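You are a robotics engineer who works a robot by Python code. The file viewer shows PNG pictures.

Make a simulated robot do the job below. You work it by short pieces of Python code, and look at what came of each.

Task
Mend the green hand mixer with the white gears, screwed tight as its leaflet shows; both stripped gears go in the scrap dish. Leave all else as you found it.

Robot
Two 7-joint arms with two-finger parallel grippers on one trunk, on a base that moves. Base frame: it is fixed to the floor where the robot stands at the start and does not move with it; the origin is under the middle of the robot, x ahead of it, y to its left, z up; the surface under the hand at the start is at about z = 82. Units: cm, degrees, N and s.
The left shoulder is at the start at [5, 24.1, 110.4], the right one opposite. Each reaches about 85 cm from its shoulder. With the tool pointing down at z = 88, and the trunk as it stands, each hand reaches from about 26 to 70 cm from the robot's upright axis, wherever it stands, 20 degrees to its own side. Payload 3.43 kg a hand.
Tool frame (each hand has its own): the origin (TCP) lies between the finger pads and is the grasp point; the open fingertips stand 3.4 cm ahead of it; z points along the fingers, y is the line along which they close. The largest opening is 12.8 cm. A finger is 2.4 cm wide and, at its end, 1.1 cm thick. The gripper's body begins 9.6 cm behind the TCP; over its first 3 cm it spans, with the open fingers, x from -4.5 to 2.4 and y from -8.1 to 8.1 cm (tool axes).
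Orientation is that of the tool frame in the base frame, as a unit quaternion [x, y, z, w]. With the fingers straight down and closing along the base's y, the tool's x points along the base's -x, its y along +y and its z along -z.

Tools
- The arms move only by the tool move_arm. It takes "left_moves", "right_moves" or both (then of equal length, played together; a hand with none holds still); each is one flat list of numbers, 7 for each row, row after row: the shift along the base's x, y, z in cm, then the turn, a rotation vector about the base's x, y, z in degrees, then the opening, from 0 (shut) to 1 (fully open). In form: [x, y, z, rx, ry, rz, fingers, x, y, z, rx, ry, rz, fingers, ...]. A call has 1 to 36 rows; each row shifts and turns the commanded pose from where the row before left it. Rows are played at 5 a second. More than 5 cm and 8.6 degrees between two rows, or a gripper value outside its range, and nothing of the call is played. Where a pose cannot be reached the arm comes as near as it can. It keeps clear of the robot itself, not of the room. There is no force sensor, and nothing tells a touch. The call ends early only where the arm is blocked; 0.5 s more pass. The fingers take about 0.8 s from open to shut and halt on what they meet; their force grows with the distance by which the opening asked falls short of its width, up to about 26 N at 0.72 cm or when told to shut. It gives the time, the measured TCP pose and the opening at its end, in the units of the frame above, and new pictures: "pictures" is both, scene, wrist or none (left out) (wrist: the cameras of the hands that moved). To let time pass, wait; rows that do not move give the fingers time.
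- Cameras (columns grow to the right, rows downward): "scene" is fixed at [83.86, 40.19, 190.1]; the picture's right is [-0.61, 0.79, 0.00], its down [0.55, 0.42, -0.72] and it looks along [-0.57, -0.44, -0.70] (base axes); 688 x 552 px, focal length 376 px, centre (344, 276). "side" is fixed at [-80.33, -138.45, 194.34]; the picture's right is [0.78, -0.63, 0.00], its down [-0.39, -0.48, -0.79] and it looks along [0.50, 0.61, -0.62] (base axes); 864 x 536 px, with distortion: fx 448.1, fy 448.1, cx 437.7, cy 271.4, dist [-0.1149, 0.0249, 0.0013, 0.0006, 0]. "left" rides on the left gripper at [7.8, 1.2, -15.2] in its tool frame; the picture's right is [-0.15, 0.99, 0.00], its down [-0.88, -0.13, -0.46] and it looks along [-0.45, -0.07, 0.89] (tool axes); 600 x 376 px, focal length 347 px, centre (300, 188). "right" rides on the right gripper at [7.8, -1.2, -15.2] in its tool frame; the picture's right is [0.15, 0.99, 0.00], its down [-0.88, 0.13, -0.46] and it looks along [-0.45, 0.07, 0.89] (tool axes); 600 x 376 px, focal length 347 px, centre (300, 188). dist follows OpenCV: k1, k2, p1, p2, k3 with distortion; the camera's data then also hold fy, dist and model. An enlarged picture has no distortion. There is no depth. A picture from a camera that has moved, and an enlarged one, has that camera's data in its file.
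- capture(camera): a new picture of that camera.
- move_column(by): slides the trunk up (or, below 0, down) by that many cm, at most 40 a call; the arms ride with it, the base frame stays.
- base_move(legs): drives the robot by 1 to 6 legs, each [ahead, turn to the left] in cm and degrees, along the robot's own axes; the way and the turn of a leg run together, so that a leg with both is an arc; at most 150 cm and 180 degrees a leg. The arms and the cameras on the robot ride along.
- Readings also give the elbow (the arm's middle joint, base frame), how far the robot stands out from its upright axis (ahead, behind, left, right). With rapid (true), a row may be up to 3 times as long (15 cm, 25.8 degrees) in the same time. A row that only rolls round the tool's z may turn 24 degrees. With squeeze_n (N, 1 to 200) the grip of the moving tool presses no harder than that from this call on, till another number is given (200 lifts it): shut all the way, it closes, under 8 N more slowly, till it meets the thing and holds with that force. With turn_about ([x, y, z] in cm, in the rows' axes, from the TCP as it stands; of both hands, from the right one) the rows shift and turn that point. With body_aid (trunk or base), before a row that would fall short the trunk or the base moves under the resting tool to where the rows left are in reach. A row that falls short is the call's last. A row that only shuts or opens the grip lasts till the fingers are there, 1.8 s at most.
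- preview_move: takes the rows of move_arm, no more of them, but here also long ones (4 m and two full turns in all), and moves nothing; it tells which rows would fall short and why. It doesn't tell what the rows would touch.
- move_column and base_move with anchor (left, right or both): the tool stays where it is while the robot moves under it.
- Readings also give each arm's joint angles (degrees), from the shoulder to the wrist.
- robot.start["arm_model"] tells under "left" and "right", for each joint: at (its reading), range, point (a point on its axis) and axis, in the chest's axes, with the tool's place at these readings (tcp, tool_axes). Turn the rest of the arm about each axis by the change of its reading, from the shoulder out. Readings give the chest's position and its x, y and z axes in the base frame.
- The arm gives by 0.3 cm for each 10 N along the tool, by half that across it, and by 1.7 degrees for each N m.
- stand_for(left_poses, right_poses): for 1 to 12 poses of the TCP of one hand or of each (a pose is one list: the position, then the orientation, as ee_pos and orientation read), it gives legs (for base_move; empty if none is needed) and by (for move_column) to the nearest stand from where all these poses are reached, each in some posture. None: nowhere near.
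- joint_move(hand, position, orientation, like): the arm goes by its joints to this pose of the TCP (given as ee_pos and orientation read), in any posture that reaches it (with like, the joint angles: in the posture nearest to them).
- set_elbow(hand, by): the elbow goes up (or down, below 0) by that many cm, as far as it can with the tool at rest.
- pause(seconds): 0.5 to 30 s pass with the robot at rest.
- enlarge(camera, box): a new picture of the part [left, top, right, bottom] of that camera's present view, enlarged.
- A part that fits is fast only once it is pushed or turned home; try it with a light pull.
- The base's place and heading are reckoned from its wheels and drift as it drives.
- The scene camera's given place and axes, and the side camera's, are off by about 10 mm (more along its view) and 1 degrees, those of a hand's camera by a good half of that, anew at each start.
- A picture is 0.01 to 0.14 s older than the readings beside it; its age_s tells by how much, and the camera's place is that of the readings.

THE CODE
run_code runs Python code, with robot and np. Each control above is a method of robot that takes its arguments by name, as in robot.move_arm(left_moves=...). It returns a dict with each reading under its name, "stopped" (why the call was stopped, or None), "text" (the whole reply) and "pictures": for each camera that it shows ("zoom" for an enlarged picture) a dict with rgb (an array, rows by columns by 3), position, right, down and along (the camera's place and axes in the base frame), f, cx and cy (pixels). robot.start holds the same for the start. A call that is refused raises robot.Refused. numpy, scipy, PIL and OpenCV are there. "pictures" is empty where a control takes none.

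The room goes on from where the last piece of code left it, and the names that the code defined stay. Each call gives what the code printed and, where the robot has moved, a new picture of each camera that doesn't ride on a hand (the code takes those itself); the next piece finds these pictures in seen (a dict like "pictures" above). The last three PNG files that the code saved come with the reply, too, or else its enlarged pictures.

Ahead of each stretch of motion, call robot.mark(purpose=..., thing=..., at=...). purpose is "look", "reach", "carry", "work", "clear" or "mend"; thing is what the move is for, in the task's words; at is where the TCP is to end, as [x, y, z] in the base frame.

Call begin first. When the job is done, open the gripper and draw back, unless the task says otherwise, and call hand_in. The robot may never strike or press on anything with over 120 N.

Request:
begin()

```text
The code runs in /workdir/runs/start0.
time_s: 0.0
left_ee_pos: [43.97, -0.41, 106.95]
left_orientation: [0.001, 1.0, 0.0, 0.0]
left_finger_gap: 12.82
left_joint angles: [109.2, 7.6, -78.4, 76.6, -73.9, 107.5, -106.5]
left_elbow: [34.14, 26.31, 120.92]
right_ee_pos: [33.18, -51.41, 106.54]
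right_orientation: [0.0, 1.0, 0.0, 0.0]
right_finger_gap: 12.79
right_joint angles: [11.6, 105.7, 10.5, 95.6, 108.6, -110.0, 8.8]
right_elbow: [5.06, -53.74, 119.44]
trunk travel left (down, up): [-27.5, 12.6]
robot x, y, heading: [-0.08, 0.05, 0.0]
stands out: [48.6, 28.0, 32.7, 59.8]
chest position: [0.09, 0.0, 110.35]
chest axes: [[1.0, 0.0, 0.0], [0.0, 1.0, 0.0], [0.0, 0.0, 1.0]]
at 0 s; pictures: scene, side
```

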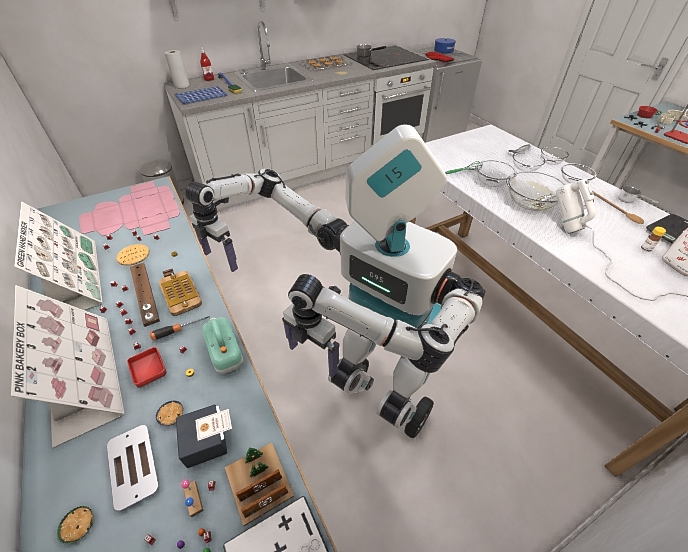

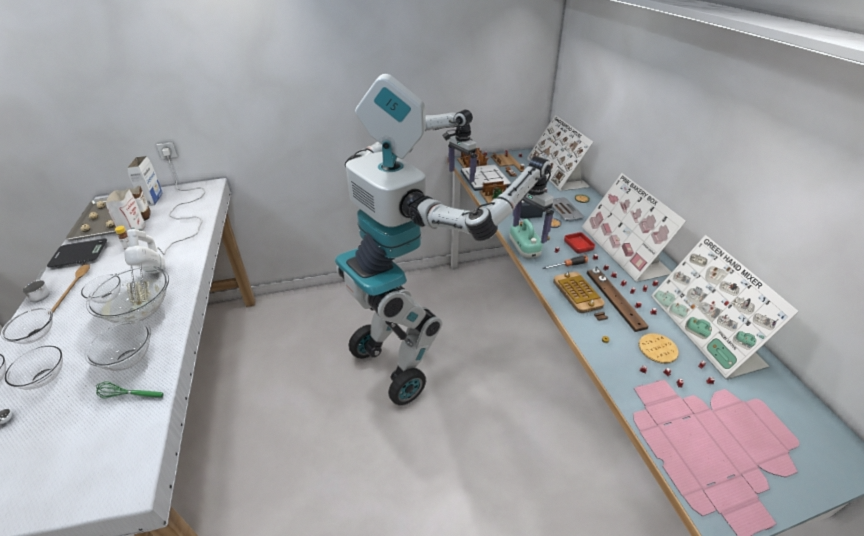

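```python
from PIL import Image
import os
def sv(p,name):
    Image.fromarray(np.asarray(p['rgb']).astype(np.uint8)).save(name)
def zoom(cam,box,name):
    r=robot.enlarge(camera=cam,box=box)
    p=r['pictures']['zoom']; sv(p,name); print(name,p['rgb'].shape)
    return p
z1=zoom('side',[645,225,805,385],'z1.png')
z2=zoom('scene',[120,240,260,400],'z2.png')
z3=zoom('side',[495,200,655,360],'z3.png')
print(robot.start.keys())
print(robot.start['arm_model'])
print(os.getcwd())
```

```text
z1.png (538, 864, 3)
z2.png (552, 688, 3)
z3.png (538, 864, 3)
dict_keys(['stopped', 'text', 'time_s', 'left_ee_pos', 'left_orientation', 'left_finger_gap', 'left_joint angles', 'left_elbow', 'right_ee_pos', 'right_orientation', 'right_finger_gap', 'right_joint angles', 'right_elbow', 'trunk travel left (down, up)', 'robot x, y, heading', 'stands out', 'chest position', 'chest axes', 'pictures', 'arm_model'])
{'left': {'at': [109.24, 7.59, -78.44, 76.63, -73.91, 107.51, -106.47], 'range': [[-66.0, 170.0], [-23.0, 147.0], [-147.0, 147.0], [2.0, 144.0], [-164.0, 164.0], [-115.0, 115.0], [-172.0, 172.0]], 'point': [[5.0, 17.68, 0.0], [5.0, 24.12, 0.0], [13.7, 25.34, 3.04], [34.12, 26.27, 10.59], [38.52, 18.2, 14.01], [44.05, -0.45, 20.15], [44.05, -0.45, 14.65]], 'axis': [[0.0, -1.0, 0.0], [-0.3295, 0.0, 0.9441], [-0.9359, -0.1321, -0.3266], [0.3478, -0.1986, -0.9163], [-0.2711, 0.9143, -0.3011], [0.9588, 0.2842, -0.0002], [0.0001, 0.0003, 1.0]], 'slides': [False, False, False, False, False, False, False], 'tcp': [44.05, -0.46, -3.45], 'tool_axes': [[-1.0, -0.0008, 0.0001], [-0.0008, 1.0, -0.0003], [-0.0001, -0.0003, -1.0]]}, 'right': {'at': [11.6, 105.66, 10.53, 95.65, 108.6, -110.01, 8.84], 'range': [[-66.0, 170.0], [-23.0, 147.0], [-147.0, 147.0], [2.0, 144.0], [-164.0, 164.0], [-115.0,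 115.0], [-172.0, 172.0]], 'point': [[5.0, -17.67, 0.0], [5.0, -24.11, 0.0], [4.5, -33.07, 2.46], [5.17, -53.87, 8.94], [14.16, -54.39, 12.82], [33.1, -51.46, 19.8], [33.1, -51.46, 14.3]], 'axis': [[0.0, -1.0, 0.0], [-0.9796, 0.0, -0.2012], [-0.0543, -0.9629, 0.2644], [-0.3694, 0.2654, 0.8906], [0.9285, 0.1438, 0.3423], [0.1532, -0.9882, -0.0003], [0.0, 0.0003, -1.0]], 'slides': [False, False, False, False, False, False, False], 'tcp': [33.1, -51.45, -3.8], 'tool_axes': [[-1.0, 0.0004, 0.0], [0.0004, 1.0, 0.0003], [0.0, 0.0003, -1.0]]}}
/workdir/runs/start0
at 0 s; pictures: z1.png, z2.png, z3.png
```

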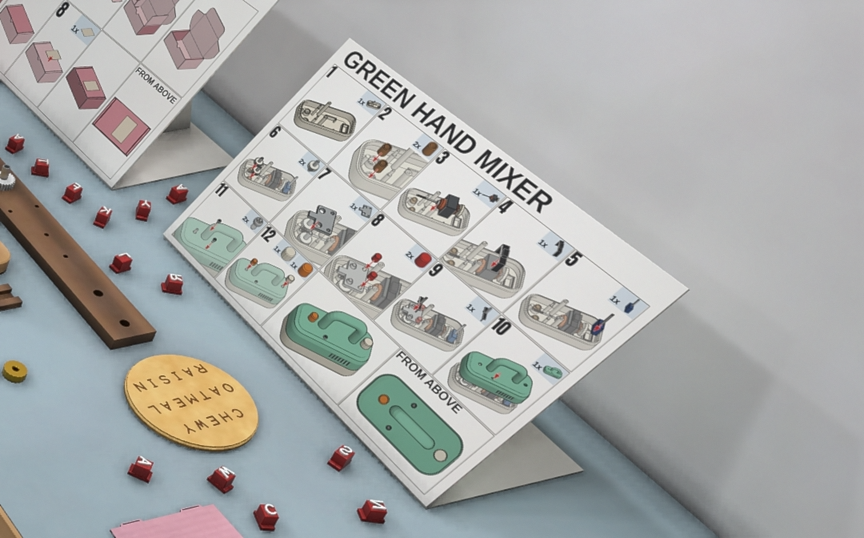

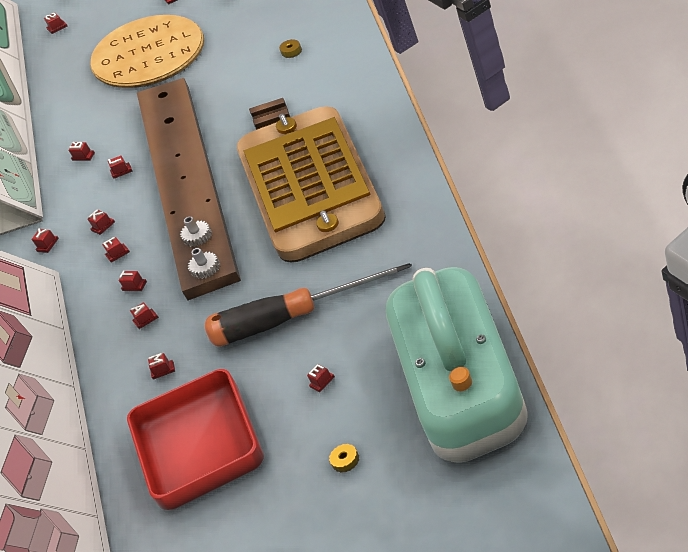

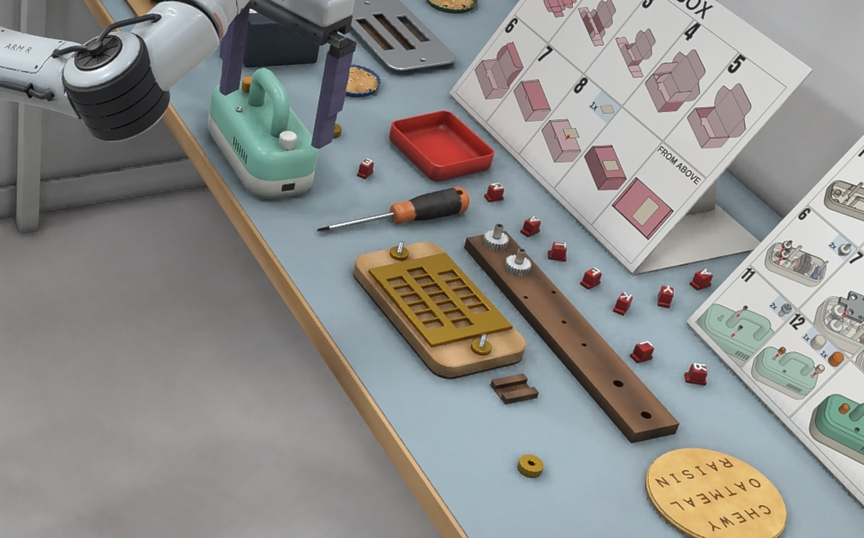

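```python
import cv2
za=zoom('side',[650,230,770,305],'za.png')
zb=zoom('side',[650,275,770,350],'zb.png')
zc=zoom('side',[690,270,810,345],'zc.png')
```

```text
za.png (538, 864, 3)
zb.png (538, 864, 3)
zc.png (538, 864, 3)
at 0 s; pictures: za.png, zb.png, zc.png
```

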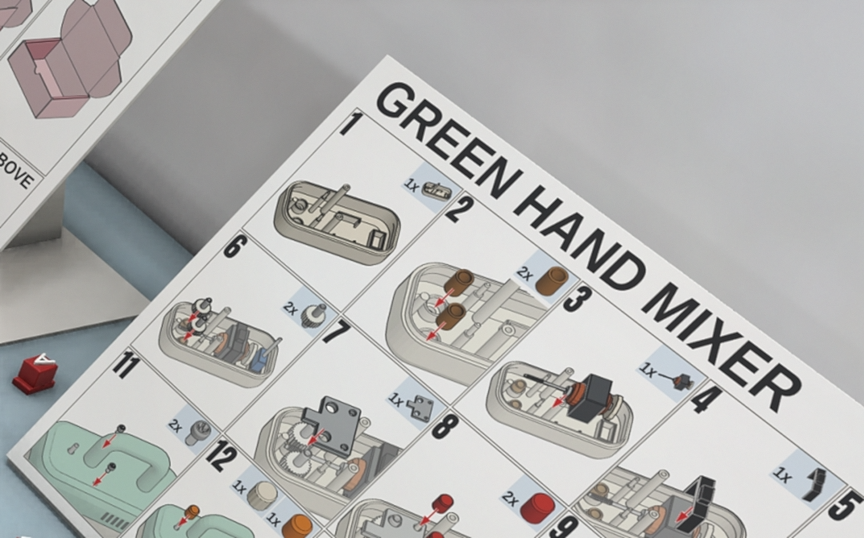

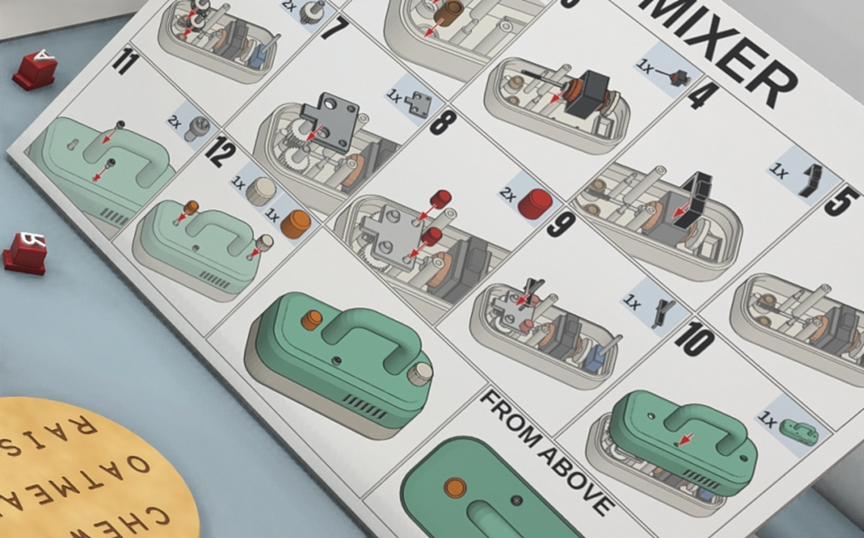

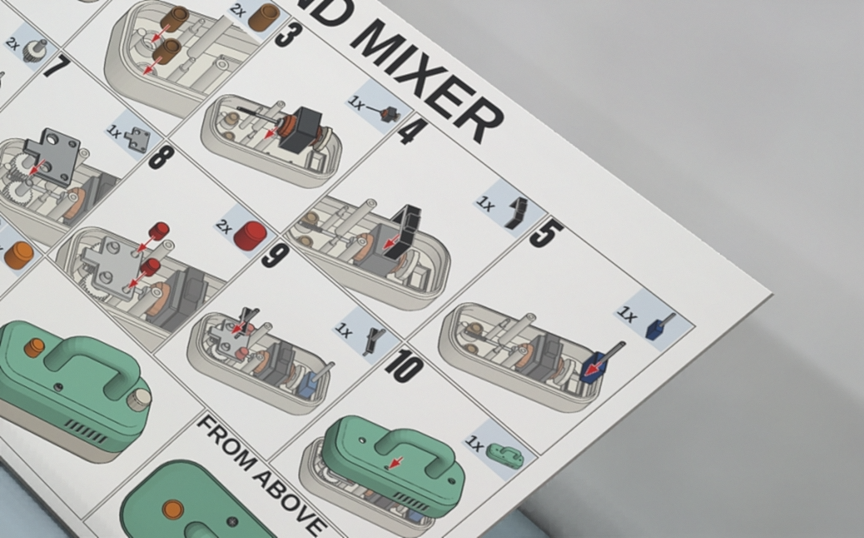

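```python
def cam_of(p): return {k:np.array(p[k],float) if k in('position','right','down','along') else p[k] for k in p if k!='rgb'}
print(cam_of(za)); print(cam_of(robot.start['pictures']['side'])); print(cam_of(z1))
def ray(p,u,v):
    d=np.array(p['along'])+np.array(p['right'])*(u-p['cx'])/p['f']+np.array(p['down'])*(v-p['cy'])/p.get('fy',p['f'])
    return np.array(p['position'],float), d/np.linalg.norm(d)
def proj(p,X):
    X=np.asarray(X,float); d=X-np.array(p['position'])
    z=d@np.array(p['along'])
    return np.stack([p['cx']+p['f']*(d@np.array(p['right']))/z, p['cy']+p.get('fy',p['f'])*(d@np.array(p['down']))/z],-1)
def onz(p,u,v,z):
    o,d=ray(p,u,v); return o+d*(z-o[2])/d[2]
def tri(obs):
    A=np.zeros((3,3));b=np.zeros(3)
    rs=[ray(*o) for o in obs]
    for o,d in rs:
        M=np.eye(3)-np.outer(d,d);A+=M;b+=M@o
    X=np.linalg.solve(A,b)
    return X,[float(np.linalg.norm(np.cross(X-o,d))) for o,d in rs]
src=np.float32([[349,39],[689,291],[427,506],[164,235]])
W,H=2000,1400
dst=np.float32([[0,0],[W,0],[W,H],[0,H]])
# build from best tiles
Hm=cv2.getPerspectiveTransform(dst,src)
gx,gy=np.meshgrid(np.arange(W),np.arange(H))
pts=cv2.perspectiveTransform(np.stack([gx,gy],-1).reshape(-1,1,2).astype(np.float32),Hm).reshape(H,W,2)
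D=np.array(z1['along'])+np.array(z1['right'])*((pts[...,0:1]-z1['cx'])/z1['f'])+np.array(z1['down'])*((pts[...,1:2]-z1['cy'])/z1['f'])
P=np.array(z1['position'])+D*200
out=cv2.remap(z1['rgb'],pts[...,0],pts[...,1],cv2.INTER_CUBIC)
zd=robot.enlarge(camera='side',box=[680,310,800,385])['pictures']['zoom']
for z in (zd,za,zb,zc):
    uv=proj(z,P).astype(np.float32)
    m=(uv[...,0]>2)&(uv[...,0]<861)&(uv[...,1]>2)&(uv[...,1]<535)
    t=cv2.remap(z['rgb'],uv[...,0],uv[...,1],cv2.INTER_CUBIC)
    out[m]=t[m]
Image.fromarray(out[500:1000,0:1200]).resize((1800,750),Image.LANCZOS).save('l1.png')
Image.fromarray(out[500:1000,1100:2000]).resize((1350,750),Image.LANCZOS).save('l2.png')
Image.fromarray(out).save('leaf.png')
```

```text
{'position': array([ -80.33, -138.45,  194.34]), 'right': array([ 0.7755, -0.6314,  0.    ]), 'down': array([-0.3892, -0.478 , -0.7874]), 'along': array([ 0.4972,  0.6106, -0.6164]), 'f': 2838.1, 'cx': -1379.4, 'cy': 297.6, 'age_s': 0.095}
{'position': array([ -80.33, -138.45,  194.34]), 'right': array([ 0.7755, -0.6314,  0.    ]), 'down': array([-0.3892, -0.478 , -0.7874]), 'along': array([ 0.4972,  0.6106, -0.6164]), 'f': 448.1, 'cx': 437.7, 'cy': 271.4, 'fy': 448.1, 'dist': array([-0.1149,  0.0249,  0.0013,  0.0006,  0.    ]), 'model': 'radial', 'age_s': 0.095}
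{'position': array([ -80.33, -138.45,  194.34]), 'right': array([ 0.7755, -0.6314,  0.    ]), 'down': array([-0.3892, -0.478 , -0.7874]), 'along': array([ 0.4972,  0.6106, -0.6164]), 'f': 1389.0, 'cx': -515.1, 'cy': 156.9, 'age_s': 0.095}
at 0 s; pictures: l1.png, l2.png, leaf.png
```

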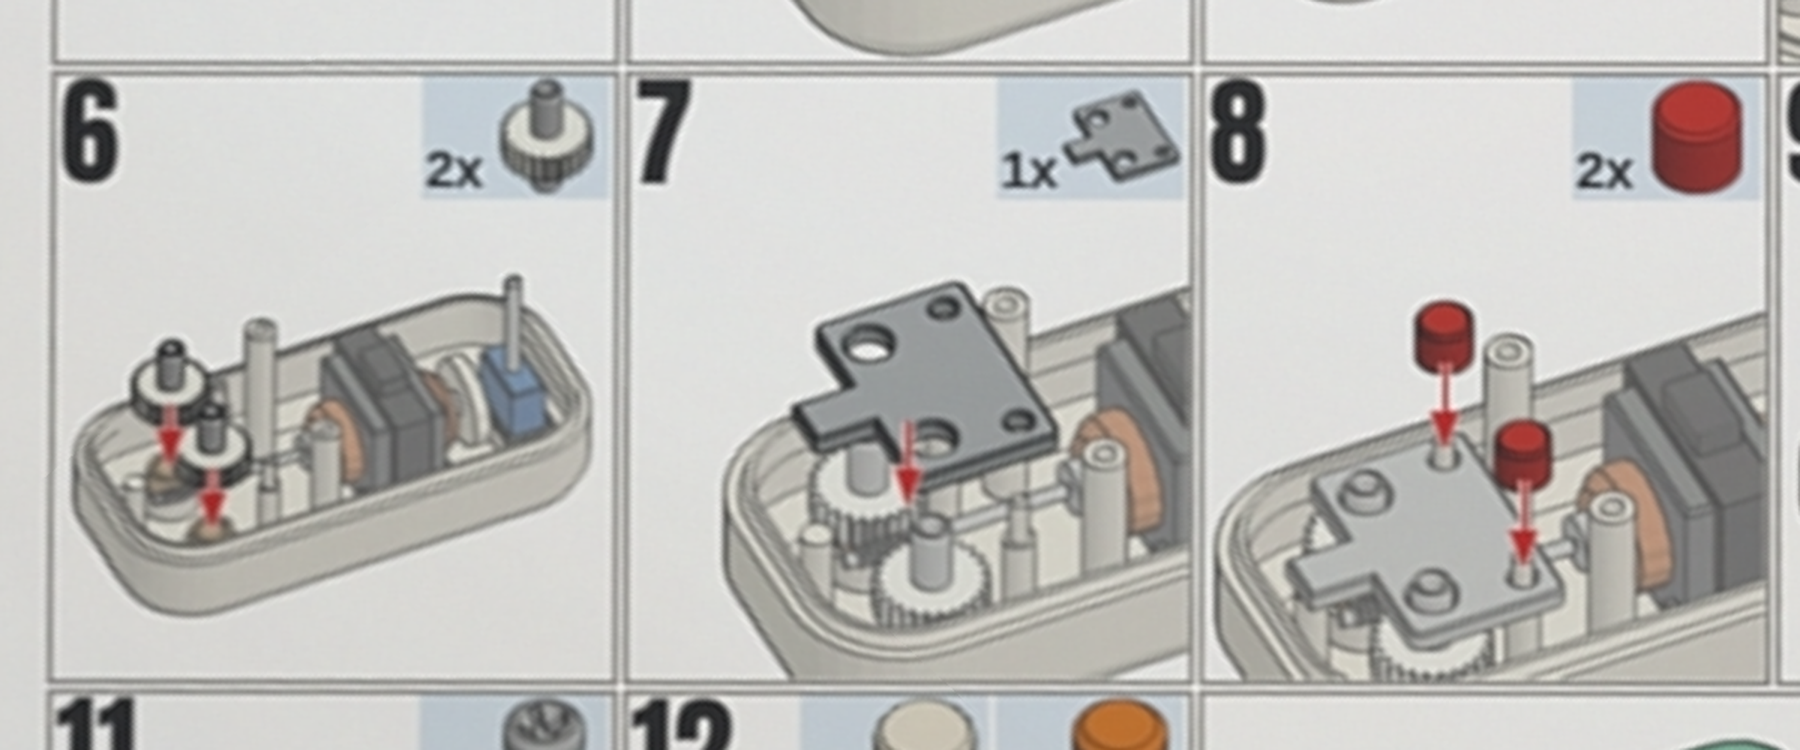

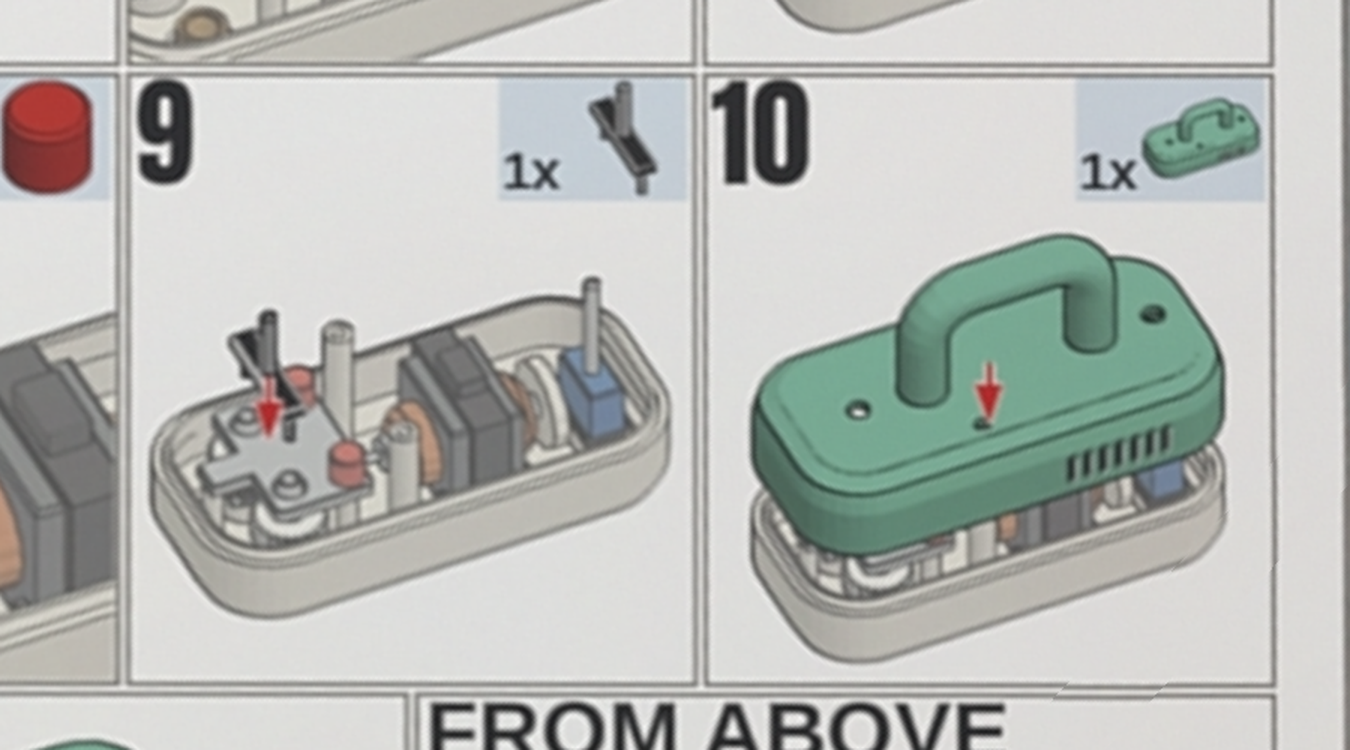

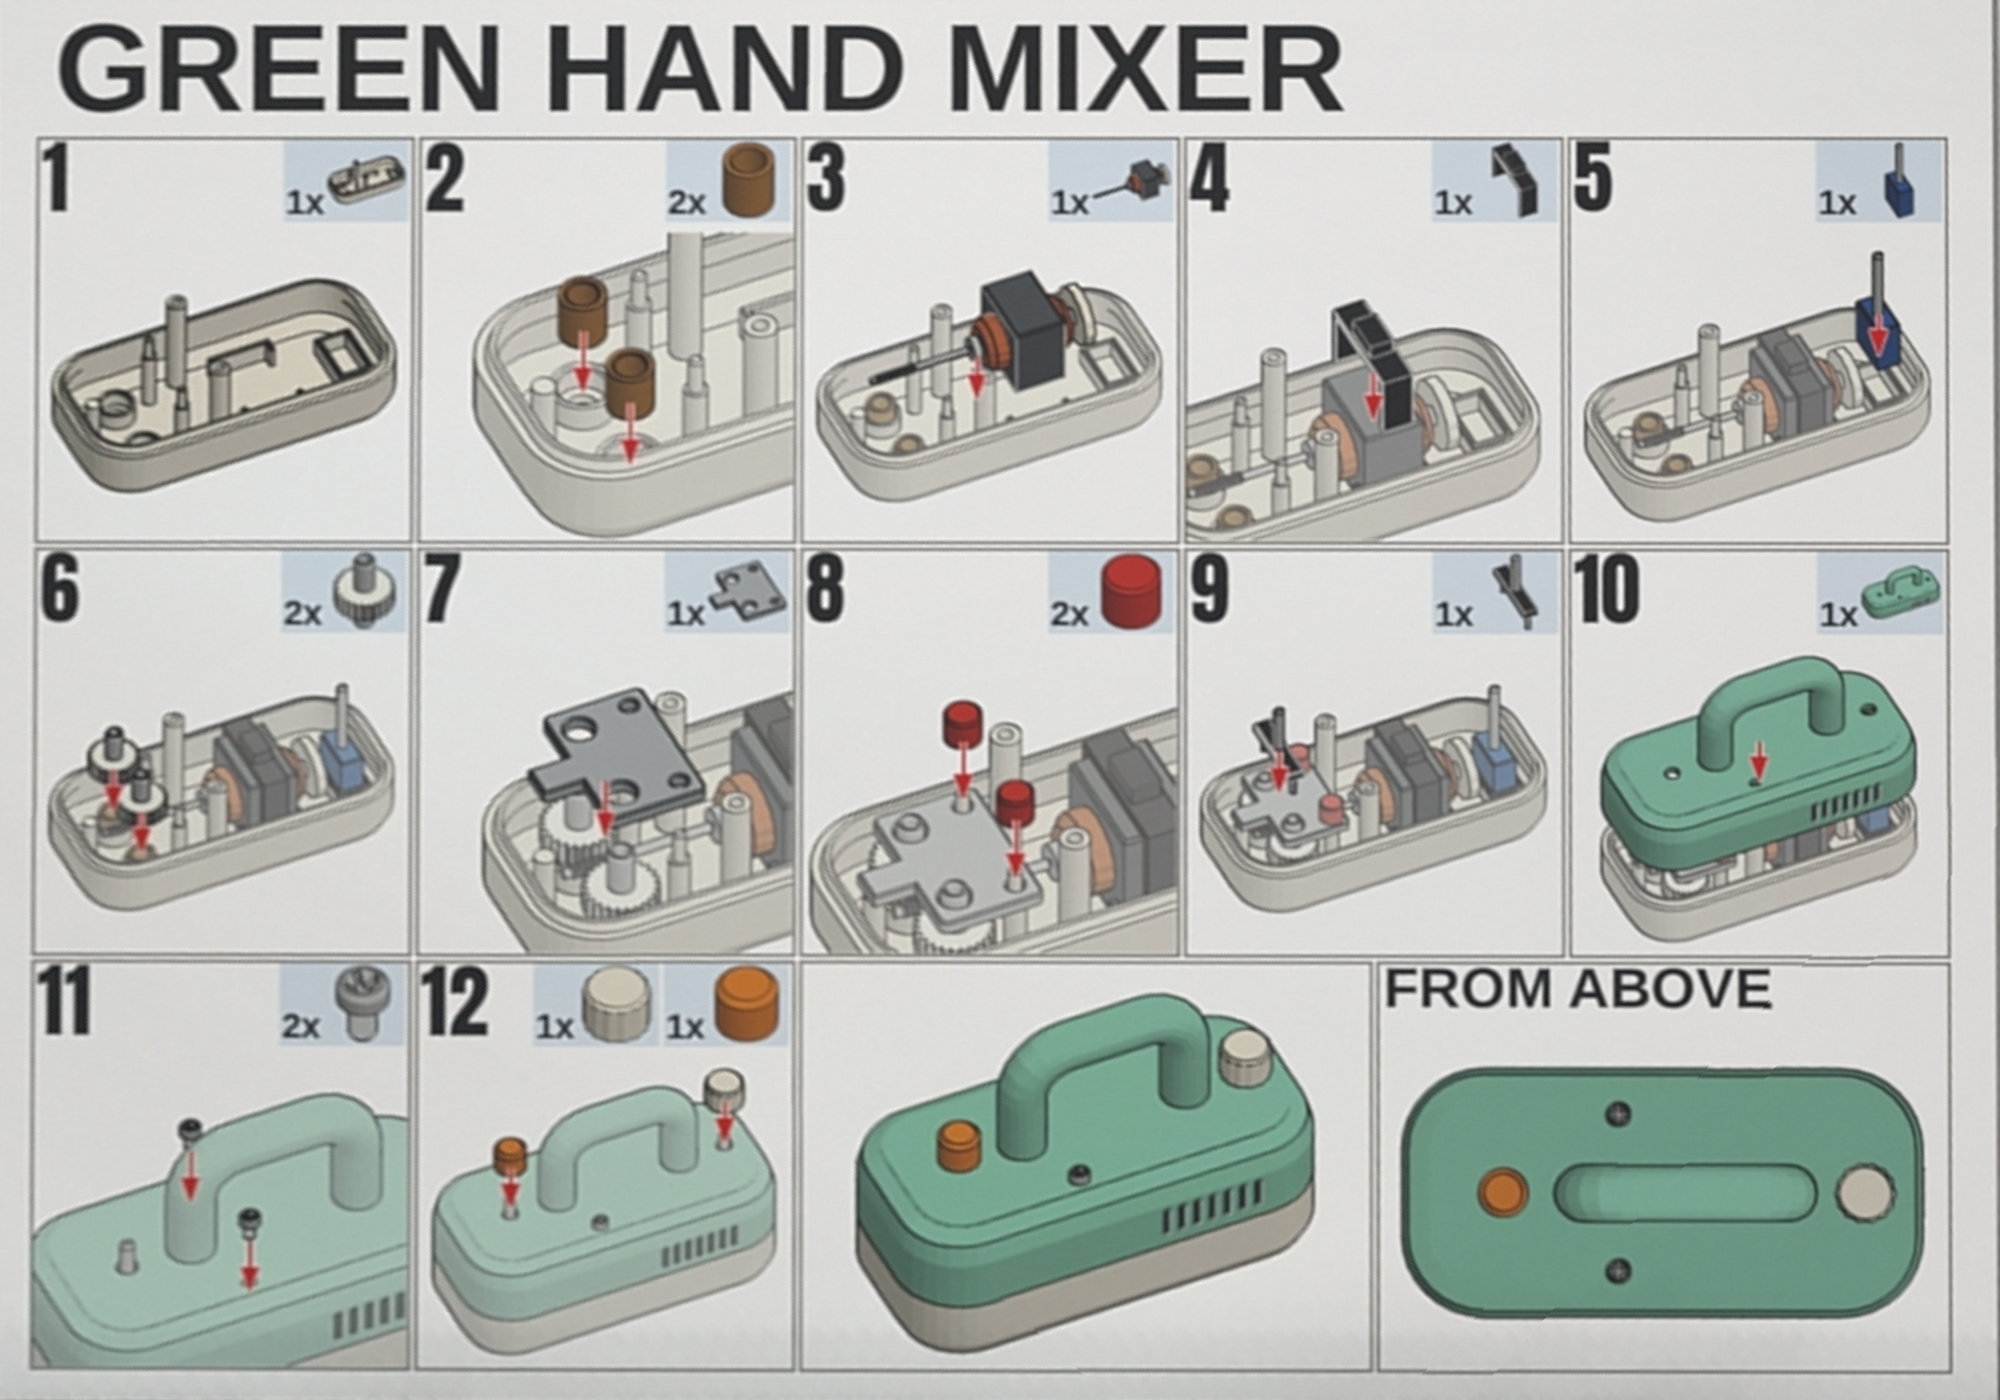

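```python
def cap(cam,name=None):
    r=robot.capture(camera=cam); p=r['pictures'][cam]
    if name: sv(p,name)
    return p
pl=cap('left','pl.png'); pr=cap('right','pr.png')
print(cam_of(pl)); print(cam_of(pr))
zm=zoom('scene',[170,300,285,392],'zm.png')
```

```text
{'position': array([ 36.32,   0.62, 122.11]), 'right': array([1.446e-01, 9.895e-01, 7.000e-04]), 'down': array([ 0.8805, -0.129 ,  0.4563]), 'along': array([ 0.4516, -0.0654, -0.8899]), 'f': 347.2, 'cx': 300.0, 'cy': 188.0, 'age_s': 0.093}
{'position': array([ 25.36, -52.68, 121.76]), 'right': array([-1.478e-01,  9.890e-01, -8.000e-04]), 'down': array([0.8805, 0.1319, 0.4553]), 'along': array([ 0.4504,  0.0666, -0.8903]), 'f': 347.2, 'cx': 300.0, 'cy': 188.0, 'age_s': 0.075}
zm.png (552, 688, 3)
at 0 s; pictures: pl.png, pr.png, zm.png
```

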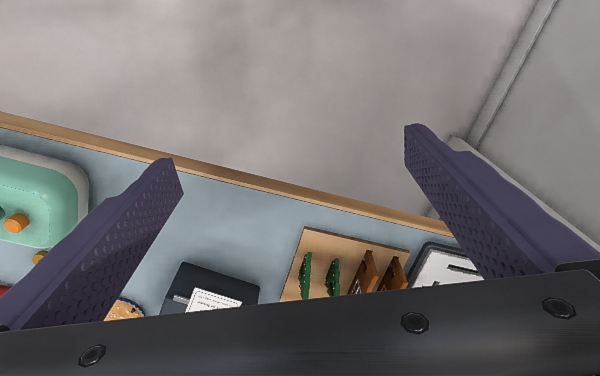

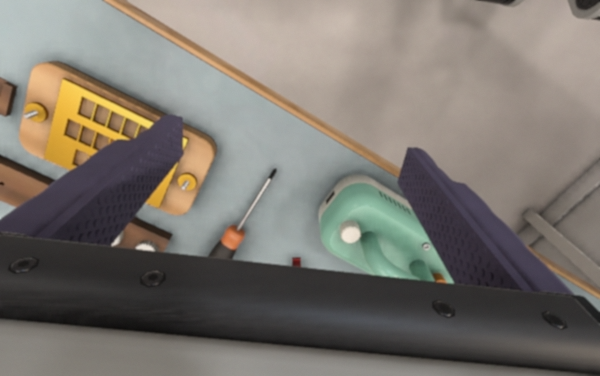

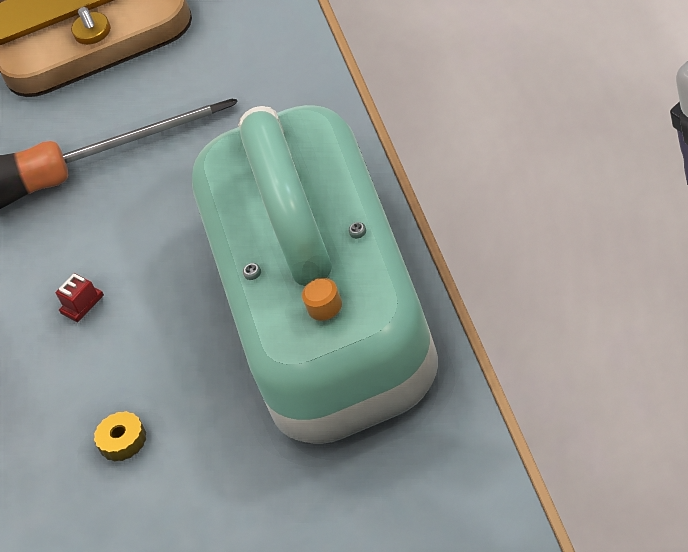

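```python
np.set_printoptions(precision=2,suppress=True,linewidth=150)
zs=zoom('side',[500,205,580,275],'zs.png')
zg=zoom('scene',[105,255,220,347],'zg.png')
zl=zoom('left',[0,130,150,290],'zl.png')
print('button',tri([(zm,320,292),(pl,13,225),(z3,247,82)]))
print('knob',tri([(zm,259,118),(pr,350,234),(z3,288,137)]))
print('sd tip',tri([(zm,238,102),(pr,276,169),(z3,318,231)]))
for n,(u,v) in dict(edge1=(322,0),edge2=(565,550)).items(): print(n,onz(zm,u,v,82))
print('edge L', onz(pl,0,125,82), onz(pl,430,232,82))
print('edge R', onz(pr,105,0,82), onz(pr,395,176,82))
```

```text
zs.png (538, 864, 3)
zg.png (552, 688, 3)
zl.png (376, 600, 3)
button (array([ 52.31, -32.45,  90.93]), [0.5044860411934406, 0.2598444776043091, 0.5311252774529965])
knob (array([ 46.55, -44.36,  90.62]), [0.1939101199844433, 0.654540173480374, 0.8224432804155245])
sd tip (array([ 43.56, -53.31,  82.55]), [0.2658166319478447, 0.5364098554168766, 0.7878575512595539])
edge1 [ 34.53 -56.07  82.  ]
edge2 [ 52.14 -15.45  82.  ]
edge L [ 43.2  -36.34  82.  ] [66.09 14.54 82.  ]
edge R [ 27.34 -72.28  82.  ] [ 42.01 -38.09  82.  ]
at 0 s; pictures: zs.png, zg.png, zl.png
```

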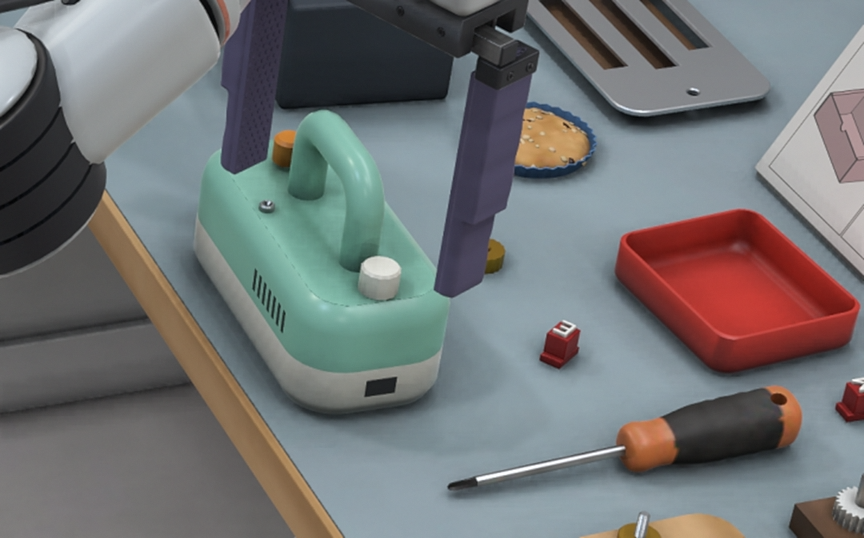

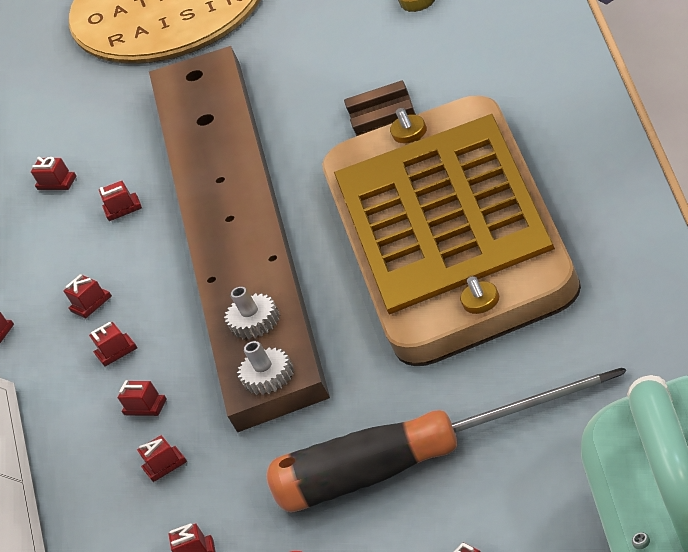

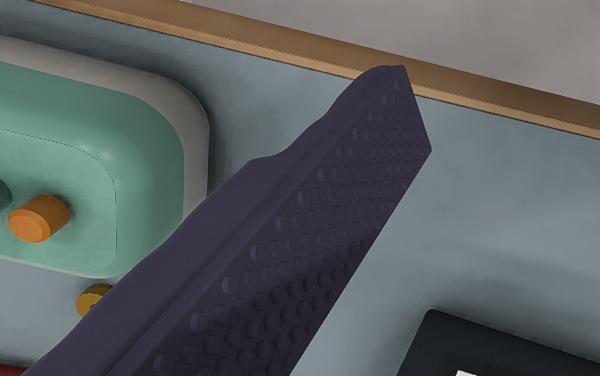

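```python
from PIL import ImageDraw
def ortho(ps,x0,x1,y0,y1,z,s,T=lambda P:P,grid=5):
    # picture: up = +x, left = +y
    H=int((x1-x0)*s);W=int((y1-y0)*s)
    gy,gx=np.meshgrid(y1-(np.arange(W)+.5)/s,x1-(np.arange(H)+.5)/s)
    P=T(np.stack([gx,gy,np.full_like(gx,z)],-1))
    out=np.zeros((H,W,3),np.uint8)
    for p in ps:
        uv=(proj(p,P)-0.5).astype(np.float32); h,w=p['rgb'].shape[:2]
        m=(uv[...,0]>0)&(uv[...,0]<w-1)&(uv[...,1]>0)&(uv[...,1]<h-1)
        t=cv2.remap(np.ascontiguousarray(p['rgb']),uv[...,0],uv[...,1],cv2.INTER_CUBIC); out[m]=t[m]
    im=Image.fromarray(out); d=ImageDraw.Draw(im,'RGBA')
    if grid:
        for x in np.arange(np.ceil(x0/grid)*grid,x1,grid):
            d.line([(0,(x1-x)*s),(W,(x1-x)*s)],fill=(255,255,0,60)); d.text((2,(x1-x)*s),'%g'%x,fill=(255,255,0,255))
        for y in np.arange(np.ceil(y0/grid)*grid,y1,grid):
            d.line([((y1-y)*s,0),((y1-y)*s,H)],fill=(255,255,0,60)); d.text(((y1-y)*s+2,2),'%g'%y,fill=(255,255,0,255))
    return im
from scipy.spatial.transform import Rotation as Rot
def Rz(a): return Rot.from_euler('z',a,degrees=True).as_matrix()
TH=-24.1
def T2B(P): return np.asarray(P,float)@Rz(TH).T
def B2T(P): return np.asarray(P,float)@Rz(TH)
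ze=robot.enlarge(camera='scene',box=[60,200,300,440])['pictures']['zoom']
zf=robot.enlarge(camera='scene',box=[100,330,215,422])['pictures']['zoom']
ortho([robot.start['pictures']['scene'],ze,zf,zg,zm],45,115,-85,25,82,14,T2B).save('map.png')
for n,X in dict(button=[52.31,-32.45,90.93],knob=[46.55,-44.36,90.62],tip=[43.56,-53.31,82.55],e=[42.01,-38.09,82]).items(): print(n,B2T(X))
```

```text
button [61.   -8.26 90.93]
knob [ 60.61 -21.49  90.62]
tip [ 61.53 -30.88  82.55]
e [ 53.9  -17.62  82.  ]
at 0 s; pictures: map.png
```

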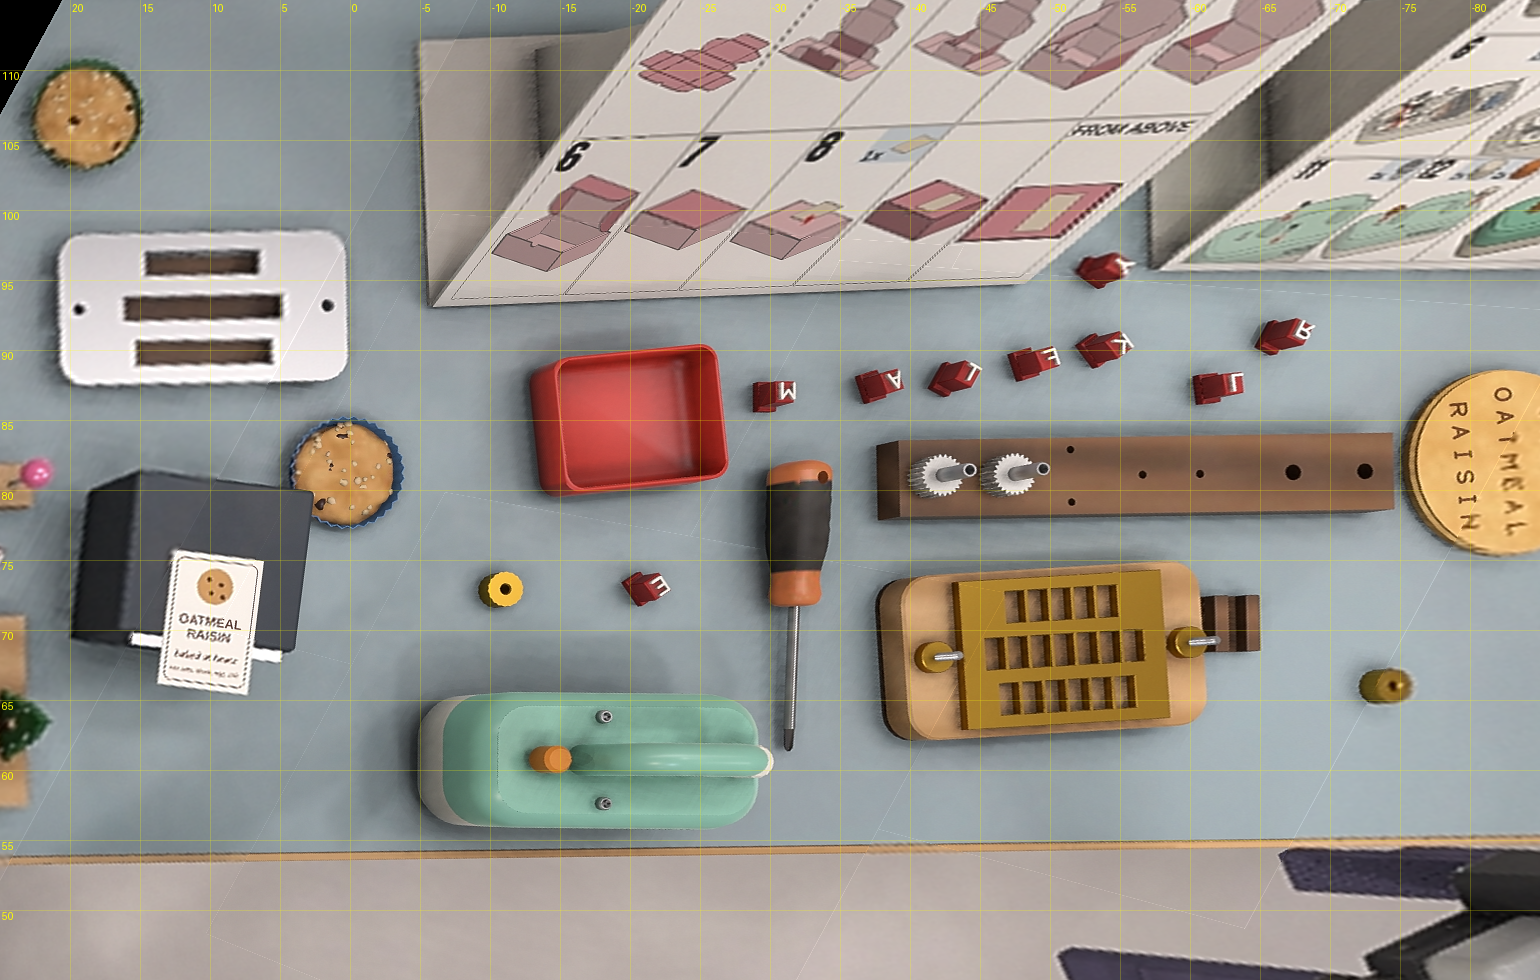

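```python
AM=robot.start['arm_model']
def fk(h,q,full=False):
    m=AM[h]; R=np.eye(3); t=np.zeros(3); pts=[]; axs=[]
    for i in range(7):
        a=np.array(m['axis'][i]); a=a/np.linalg.norm(a); p=np.array(m['point'][i])
        pts.append(R@p+t); axs.append(R@a)
        Ri=Rot.from_rotvec(a*np.radians(q[i]-m['at'][i])).as_matrix()
        t=R@(p-Ri@p)+t; R=R@Ri
    P=R@np.array(m['tcp'])+t; Rt=R@np.array(m['tool_axes']).T
    return (P,Rt,np.array(pts),np.array(axs)) if full else (P,Rt)
def ik(h,P,R,q0,it=200):
    q=np.array(q0,float); rg=np.array(AM[h]['range'])
    for k in range(it):
        p,r,pts,axs=fk(h,q,True)
        e=np.r_[P-p,20*Rot.from_matrix(R@r.T).as_rotvec()]
        J=np.vstack([np.cross(axs,p-pts).T,20*axs.T])
        Ji=J.T@np.linalg.inv(J@J.T+1.0*np.eye(6))
        mid=rg.mean(1); half=(rg[:,1]-rg[:,0])/2; u=(q-mid)/half
        g=-u**5*0.15
        dq=Ji@e+(np.eye(7)-np.linalg.pinv(J)@J)@g*(k<it-20)
        dq*=min(1,0.25/max(1e-9,np.abs(dq).max()))
        q=np.clip(q+np.degrees(dq),rg[:,0]+1,rg[:,1]-1)
    return q,np.linalg.norm(e),np.min(np.minimum(q-rg[:,0],rg[:,1]-q))
def frame(z,x):
    z=np.array(z,float);z/=np.linalg.norm(z);x=np.array(x,float);x-=z*(x@z);x/=np.linalg.norm(x)
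    return np.stack([x,np.cross(z,x),z],1)
s=lambda a:np.sin(np.radians(a)); c=lambda a:np.cos(np.radians(a))
poses={
 'L vise30':('left',[61,-5,85.5],frame([0,-c(30),-s(30)],[0,0,1])),
 'L screw':('left',[61,-12.5,106],frame([0,0,-1],[-1,0,0])),
 'L screw far':('left',[64,-12.5,110],frame([0,0,-1],[-1,0,0])),
 'R handle':('right',[61,-17,94],frame([0,c(40),-s(40)],[0,0,1])),
 'R gear':('right',[61,-8,91],frame([0,0,-1],[-1,0,0])),
 'R gear90':('right',[61,-8,91],frame([0,0,-1],[0,-1,0])),
 'R holder':('right',[81,-42,89],frame([0,0,-1],[-1,0,0])),
 'R holder2':('right',[81,-60,89],frame([0,0,-1],[-1,0,0])),
 'R dish':('right',[84.5,-20,88],frame([0,0,-1],[-1,0,0])),
 'R sd':('right',[73,-31.5,86],frame([0,0,-1],[-1,0,0])),
 'R hand over':('right',[62,-25,106],frame([0.5,0.86,0],[0,0,-1])),
 'R cover':('right',[61,6,90],frame([0,c(40),-s(40)],[0,0,1])),
}
for st in ([28,-22,115],[28,-26,118],[25,-22,118]):
    print(st)
    for n,(h,P,R) in poses.items():
        q,e,m=ik(h,np.array(P)-np.array(st),R,AM[h]['at'] if h=='left' else [109,7,78,76,74,-107,106])
        print('  %-12s'%n,q.round(0),'err %.2f margin %.0f'%(e,m))
ps=robot.start['pictures']['scene']
print('white table',onz(ps,440,200,82),onz(ps,688,380,82))
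zk=zoom('side',[320,200,480,410],'zk.png')
zr=zoom('right',[300,160,460,260],'zr.png')
zk2=zoom('scene',[310,230,480,450],'zk2.png')
```

```text
[28, -22, 115]
  L vise30     [ 29.  77. -58. 116. -47.  47. -89.] err 0.00 margin 28
  L screw      [122.  33. -94. 118. -61.  89. -96.] err 0.00 margin 26
  L screw far  [ 125.   31.  -95.  108.  -57.   93. -103.] err 0.00 margin 22
  R handle     [ 28.  16. -35. 127.  64. -89. 159.] err 0.00 margin 13
  R gear       [ 95. -12. -95.  86.  95. -84.  97.] err 0.00 margin 11
  R gear90     [  98.  -22.  146.    7.  163. -114.  171.] err 61.95 margin 1
  R holder     [ 89.  36. -93.  83.  90. -87.  47.] err 0.00 margin 28
  R holder2    [ 86.  54. -88.  78.  88. -88.  23.] err 0.00 margin 27
  R dish       [ 86.  -5. -88.  45.  85. -88.  50.] err 0.00 margin 18
  R sd         [ 87.  28. -96.  98.  86. -83.  71.] err 0.00 margin 32
  R hand over  [ -7.  32. -13. 143.  61. -41. -18.] err 7.40 margin 1
  R cover      [ 30. -18. -53.  92.  37. -77. 157.] err 0.00 margin 5
[28, -26, 118]
  L vise30     [  23.   78.  -56.  109.  -42.   51. -100.] err 0.00 margin 35
  L screw      [118.  41. -96. 124. -66.  89. -98.] err 0.00 margin 20
  L screw far  [ 122.   39.  -96.  115.  -62.   93. -105.] err 0.00 margin 22
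  R handle     [ 22.   7. -37. 122.  54. -90. 153.] err 0.00 margin 19
  R gear       [ 88. -19. -95.  76.  89. -86.  95.] err 0.00 margin 4
  R gear90     [  95.  -22.  146.    7.  163. -114.  171.] err 64.58 margin 1
  R holder     [ 85.  30. -92.  81.  86. -85.  51.] err 0.00 margin 30
  R holder2    [ 82.  51. -87.  80.  85. -86.  29.] err 0.00 margin 29
  R dish       [ 81. -16. -84.  30.  78. -87.  45.] err 0.00 margin 7
  R sd         [ 82.  21. -95.  93.  82. -82.  73.] err 0.00 margin 33
  R hand over  [ -5.  28. -26. 143.  47. -37. -16.] err 3.36 margin 1
  R cover      [ 31. -21. -57.  81.  37. -69. 156.] err 0.00 margin 2
[25, -22, 118]
  L vise30     [ 29.  69. -57. 107. -50.  50. -90.] err 0.00 margin 37
  L screw      [117.  32. -97. 115. -66.  87. -99.] err 0.00 margin 28
  L screw far  [ 121.   30.  -97.  105.  -62.   91. -106.] err 0.00 margin 24
  R handle     [ 27.  17. -36. 120.  65. -85. 151.] err 0.00 margin 21
  R gear       [ 89. -12. -95.  80.  90. -85.  92.] err 0.00 margin 11
  R gear90     [  96.  -22.  146.   10.  163. -114.  171.] err 60.68 margin 1
  R holder     [ 84.  31. -90.  73.  86. -85.  42.] err 0.00 margin 30
  R holder2    [ 81.  48. -85.  67.  85. -86.  19.] err 0.00 margin 29
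  R dish       [ 81. -16. -78.  20.  74. -87.  35.] err 0.00 margin 7
  R sd         [ 82.  25. -94.  89.  82. -83.  65.] err 0.00 margin 32
  R hand over  [ -5.  30. -15. 142.  67. -38. -27.] err 0.00 margin 2
  R cover      [ 33. -16. -53.  85.  42. -71. 152.] err 0.00 margin 7
white table [-79.34 -22.05  82.  ] [-33.31  89.35  82.  ]
zk.png (538, 864, 3)
zr.png (376, 600, 3)
zk2.png (552, 688, 3)
at 0 s; pictures: zk.png, zr.png, zk2.png
```

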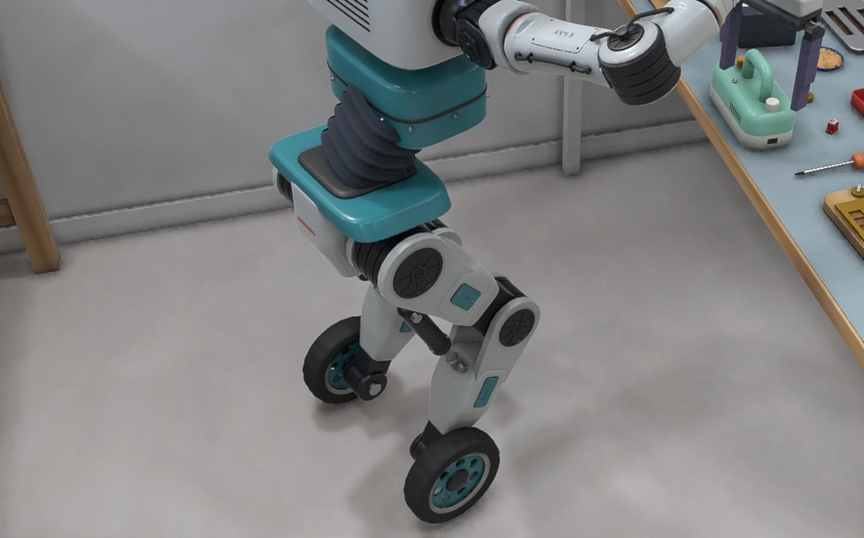

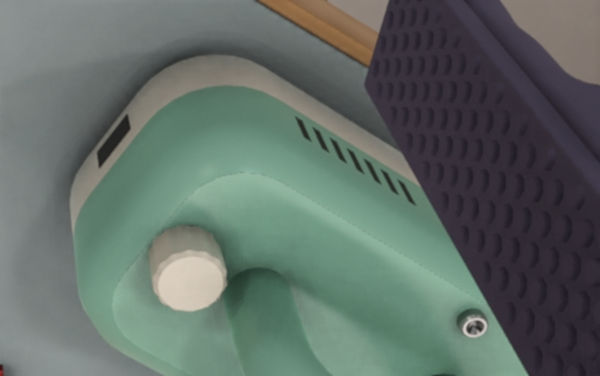

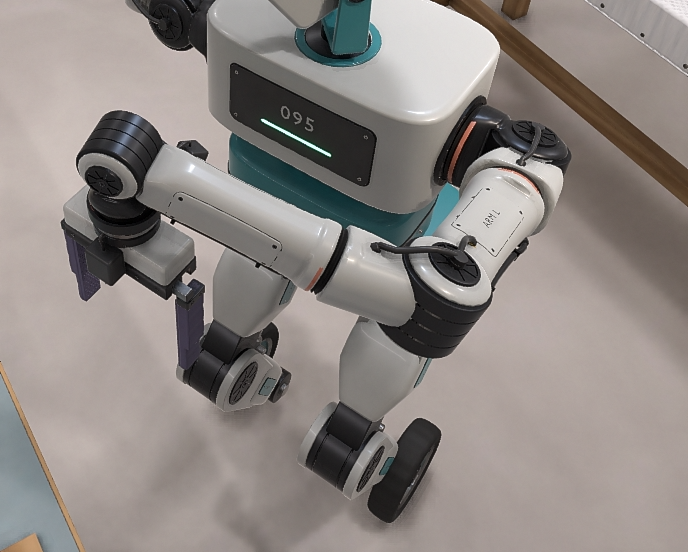

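```python
fl1=zoom('left',[0,140,300,340],'fl1.png')
fl2=zoom('left',[330,105,600,290],'fl2.png')
zo=zoom('scene',[190,205,260,280],'zo.png')
```

```text
fl1.png (376, 600, 3)
fl2.png (376, 600, 3)
zo.png (552, 688, 3)
at 0 s; pictures: fl1.png, fl2.png, zo.png
```

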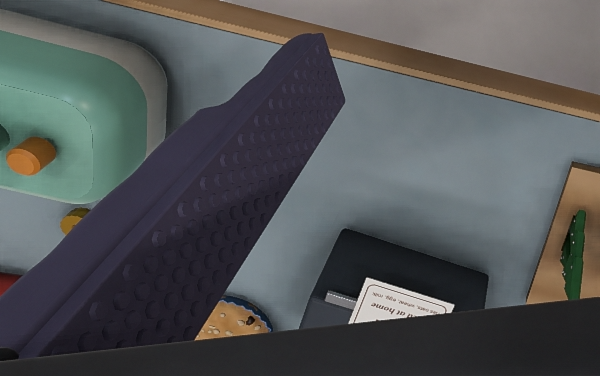

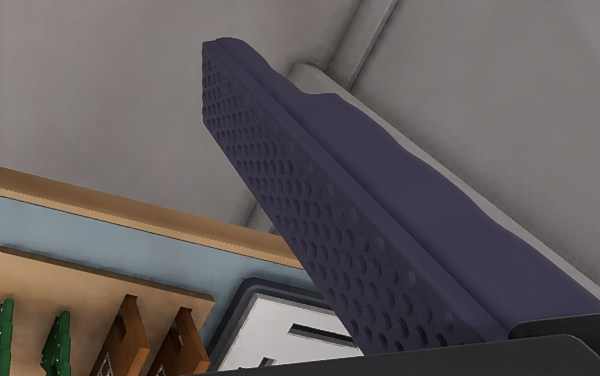

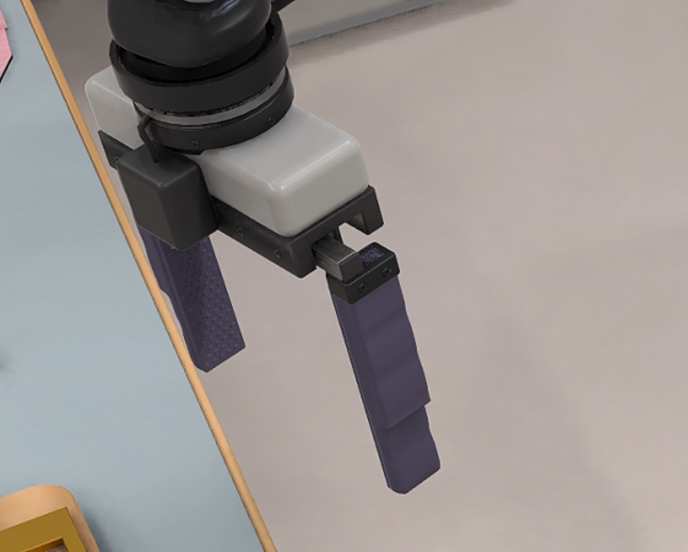

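```python
def Z(cam,box): return robot.enlarge(camera=cam,box=[float(b) for b in box])['pictures']['zoom']
def gridim(p,step=50,scale=1.0,gain=1.0):
    a=np.clip((np.asarray(p['rgb'])/255.)**(1/gain)*255,0,255).astype(np.uint8)
    im=Image.fromarray(a)
    if scale!=1: im=im.resize((int(im.width*scale),int(im.height*scale)),Image.BICUBIC)
    d=ImageDraw.Draw(im,'RGBA'); h,w=a.shape[:2]
    for x in range(0,w,step):
        d.line([(x*scale,0),(x*scale,6)],fill=(255,255,0,255)); d.text((x*scale+2,6),str(x),fill=(255,255,0,255))
    for y in range(0,h,step):
        d.line([(0,y*scale),(6,y*scale)],fill=(255,255,0,255)); d.text((8,y*scale),str(y),fill=(255,255,0,255))
    return im
def sheet(ims,cols,name):
    w=max(i.width for i in ims);h=max(i.height for i in ims);rows=(len(ims)+cols-1)//cols
    o=Image.new('RGB',(w*cols,h*rows))
    for k,i in enumerate(ims): o.paste(i,((k%cols)*w,(k//cols)*h))
    o.save(name)
FT={'l1':Z('left',[110,148,210,210.7]),'l2':Z('left',[375,113,475,175.7]),'r1':Z('right',[115,105,215,167.7]),'r2':Z('right',[370,138,470,200.7])}
sheet([gridim(FT[k],gain=1.6) for k in FT],2,'ft.png')
for k in FT: print(k,FT[k]['f'],FT[k]['cx'],FT[k]['cy'])
r=robot.capture(camera='left'); print(r['text']); print({k:v for k,v in r.items() if k not in('pictures','text')})
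```

```text
l1 2081.8 1139.6 239.9
l2 2081.8 -449.6 449.8
r1 2081.8 1109.6 497.7
r2 2081.8 -419.6 299.8
taken
{'stopped': None, 'taken': ''}
at 0 s; pictures: ft.png
```

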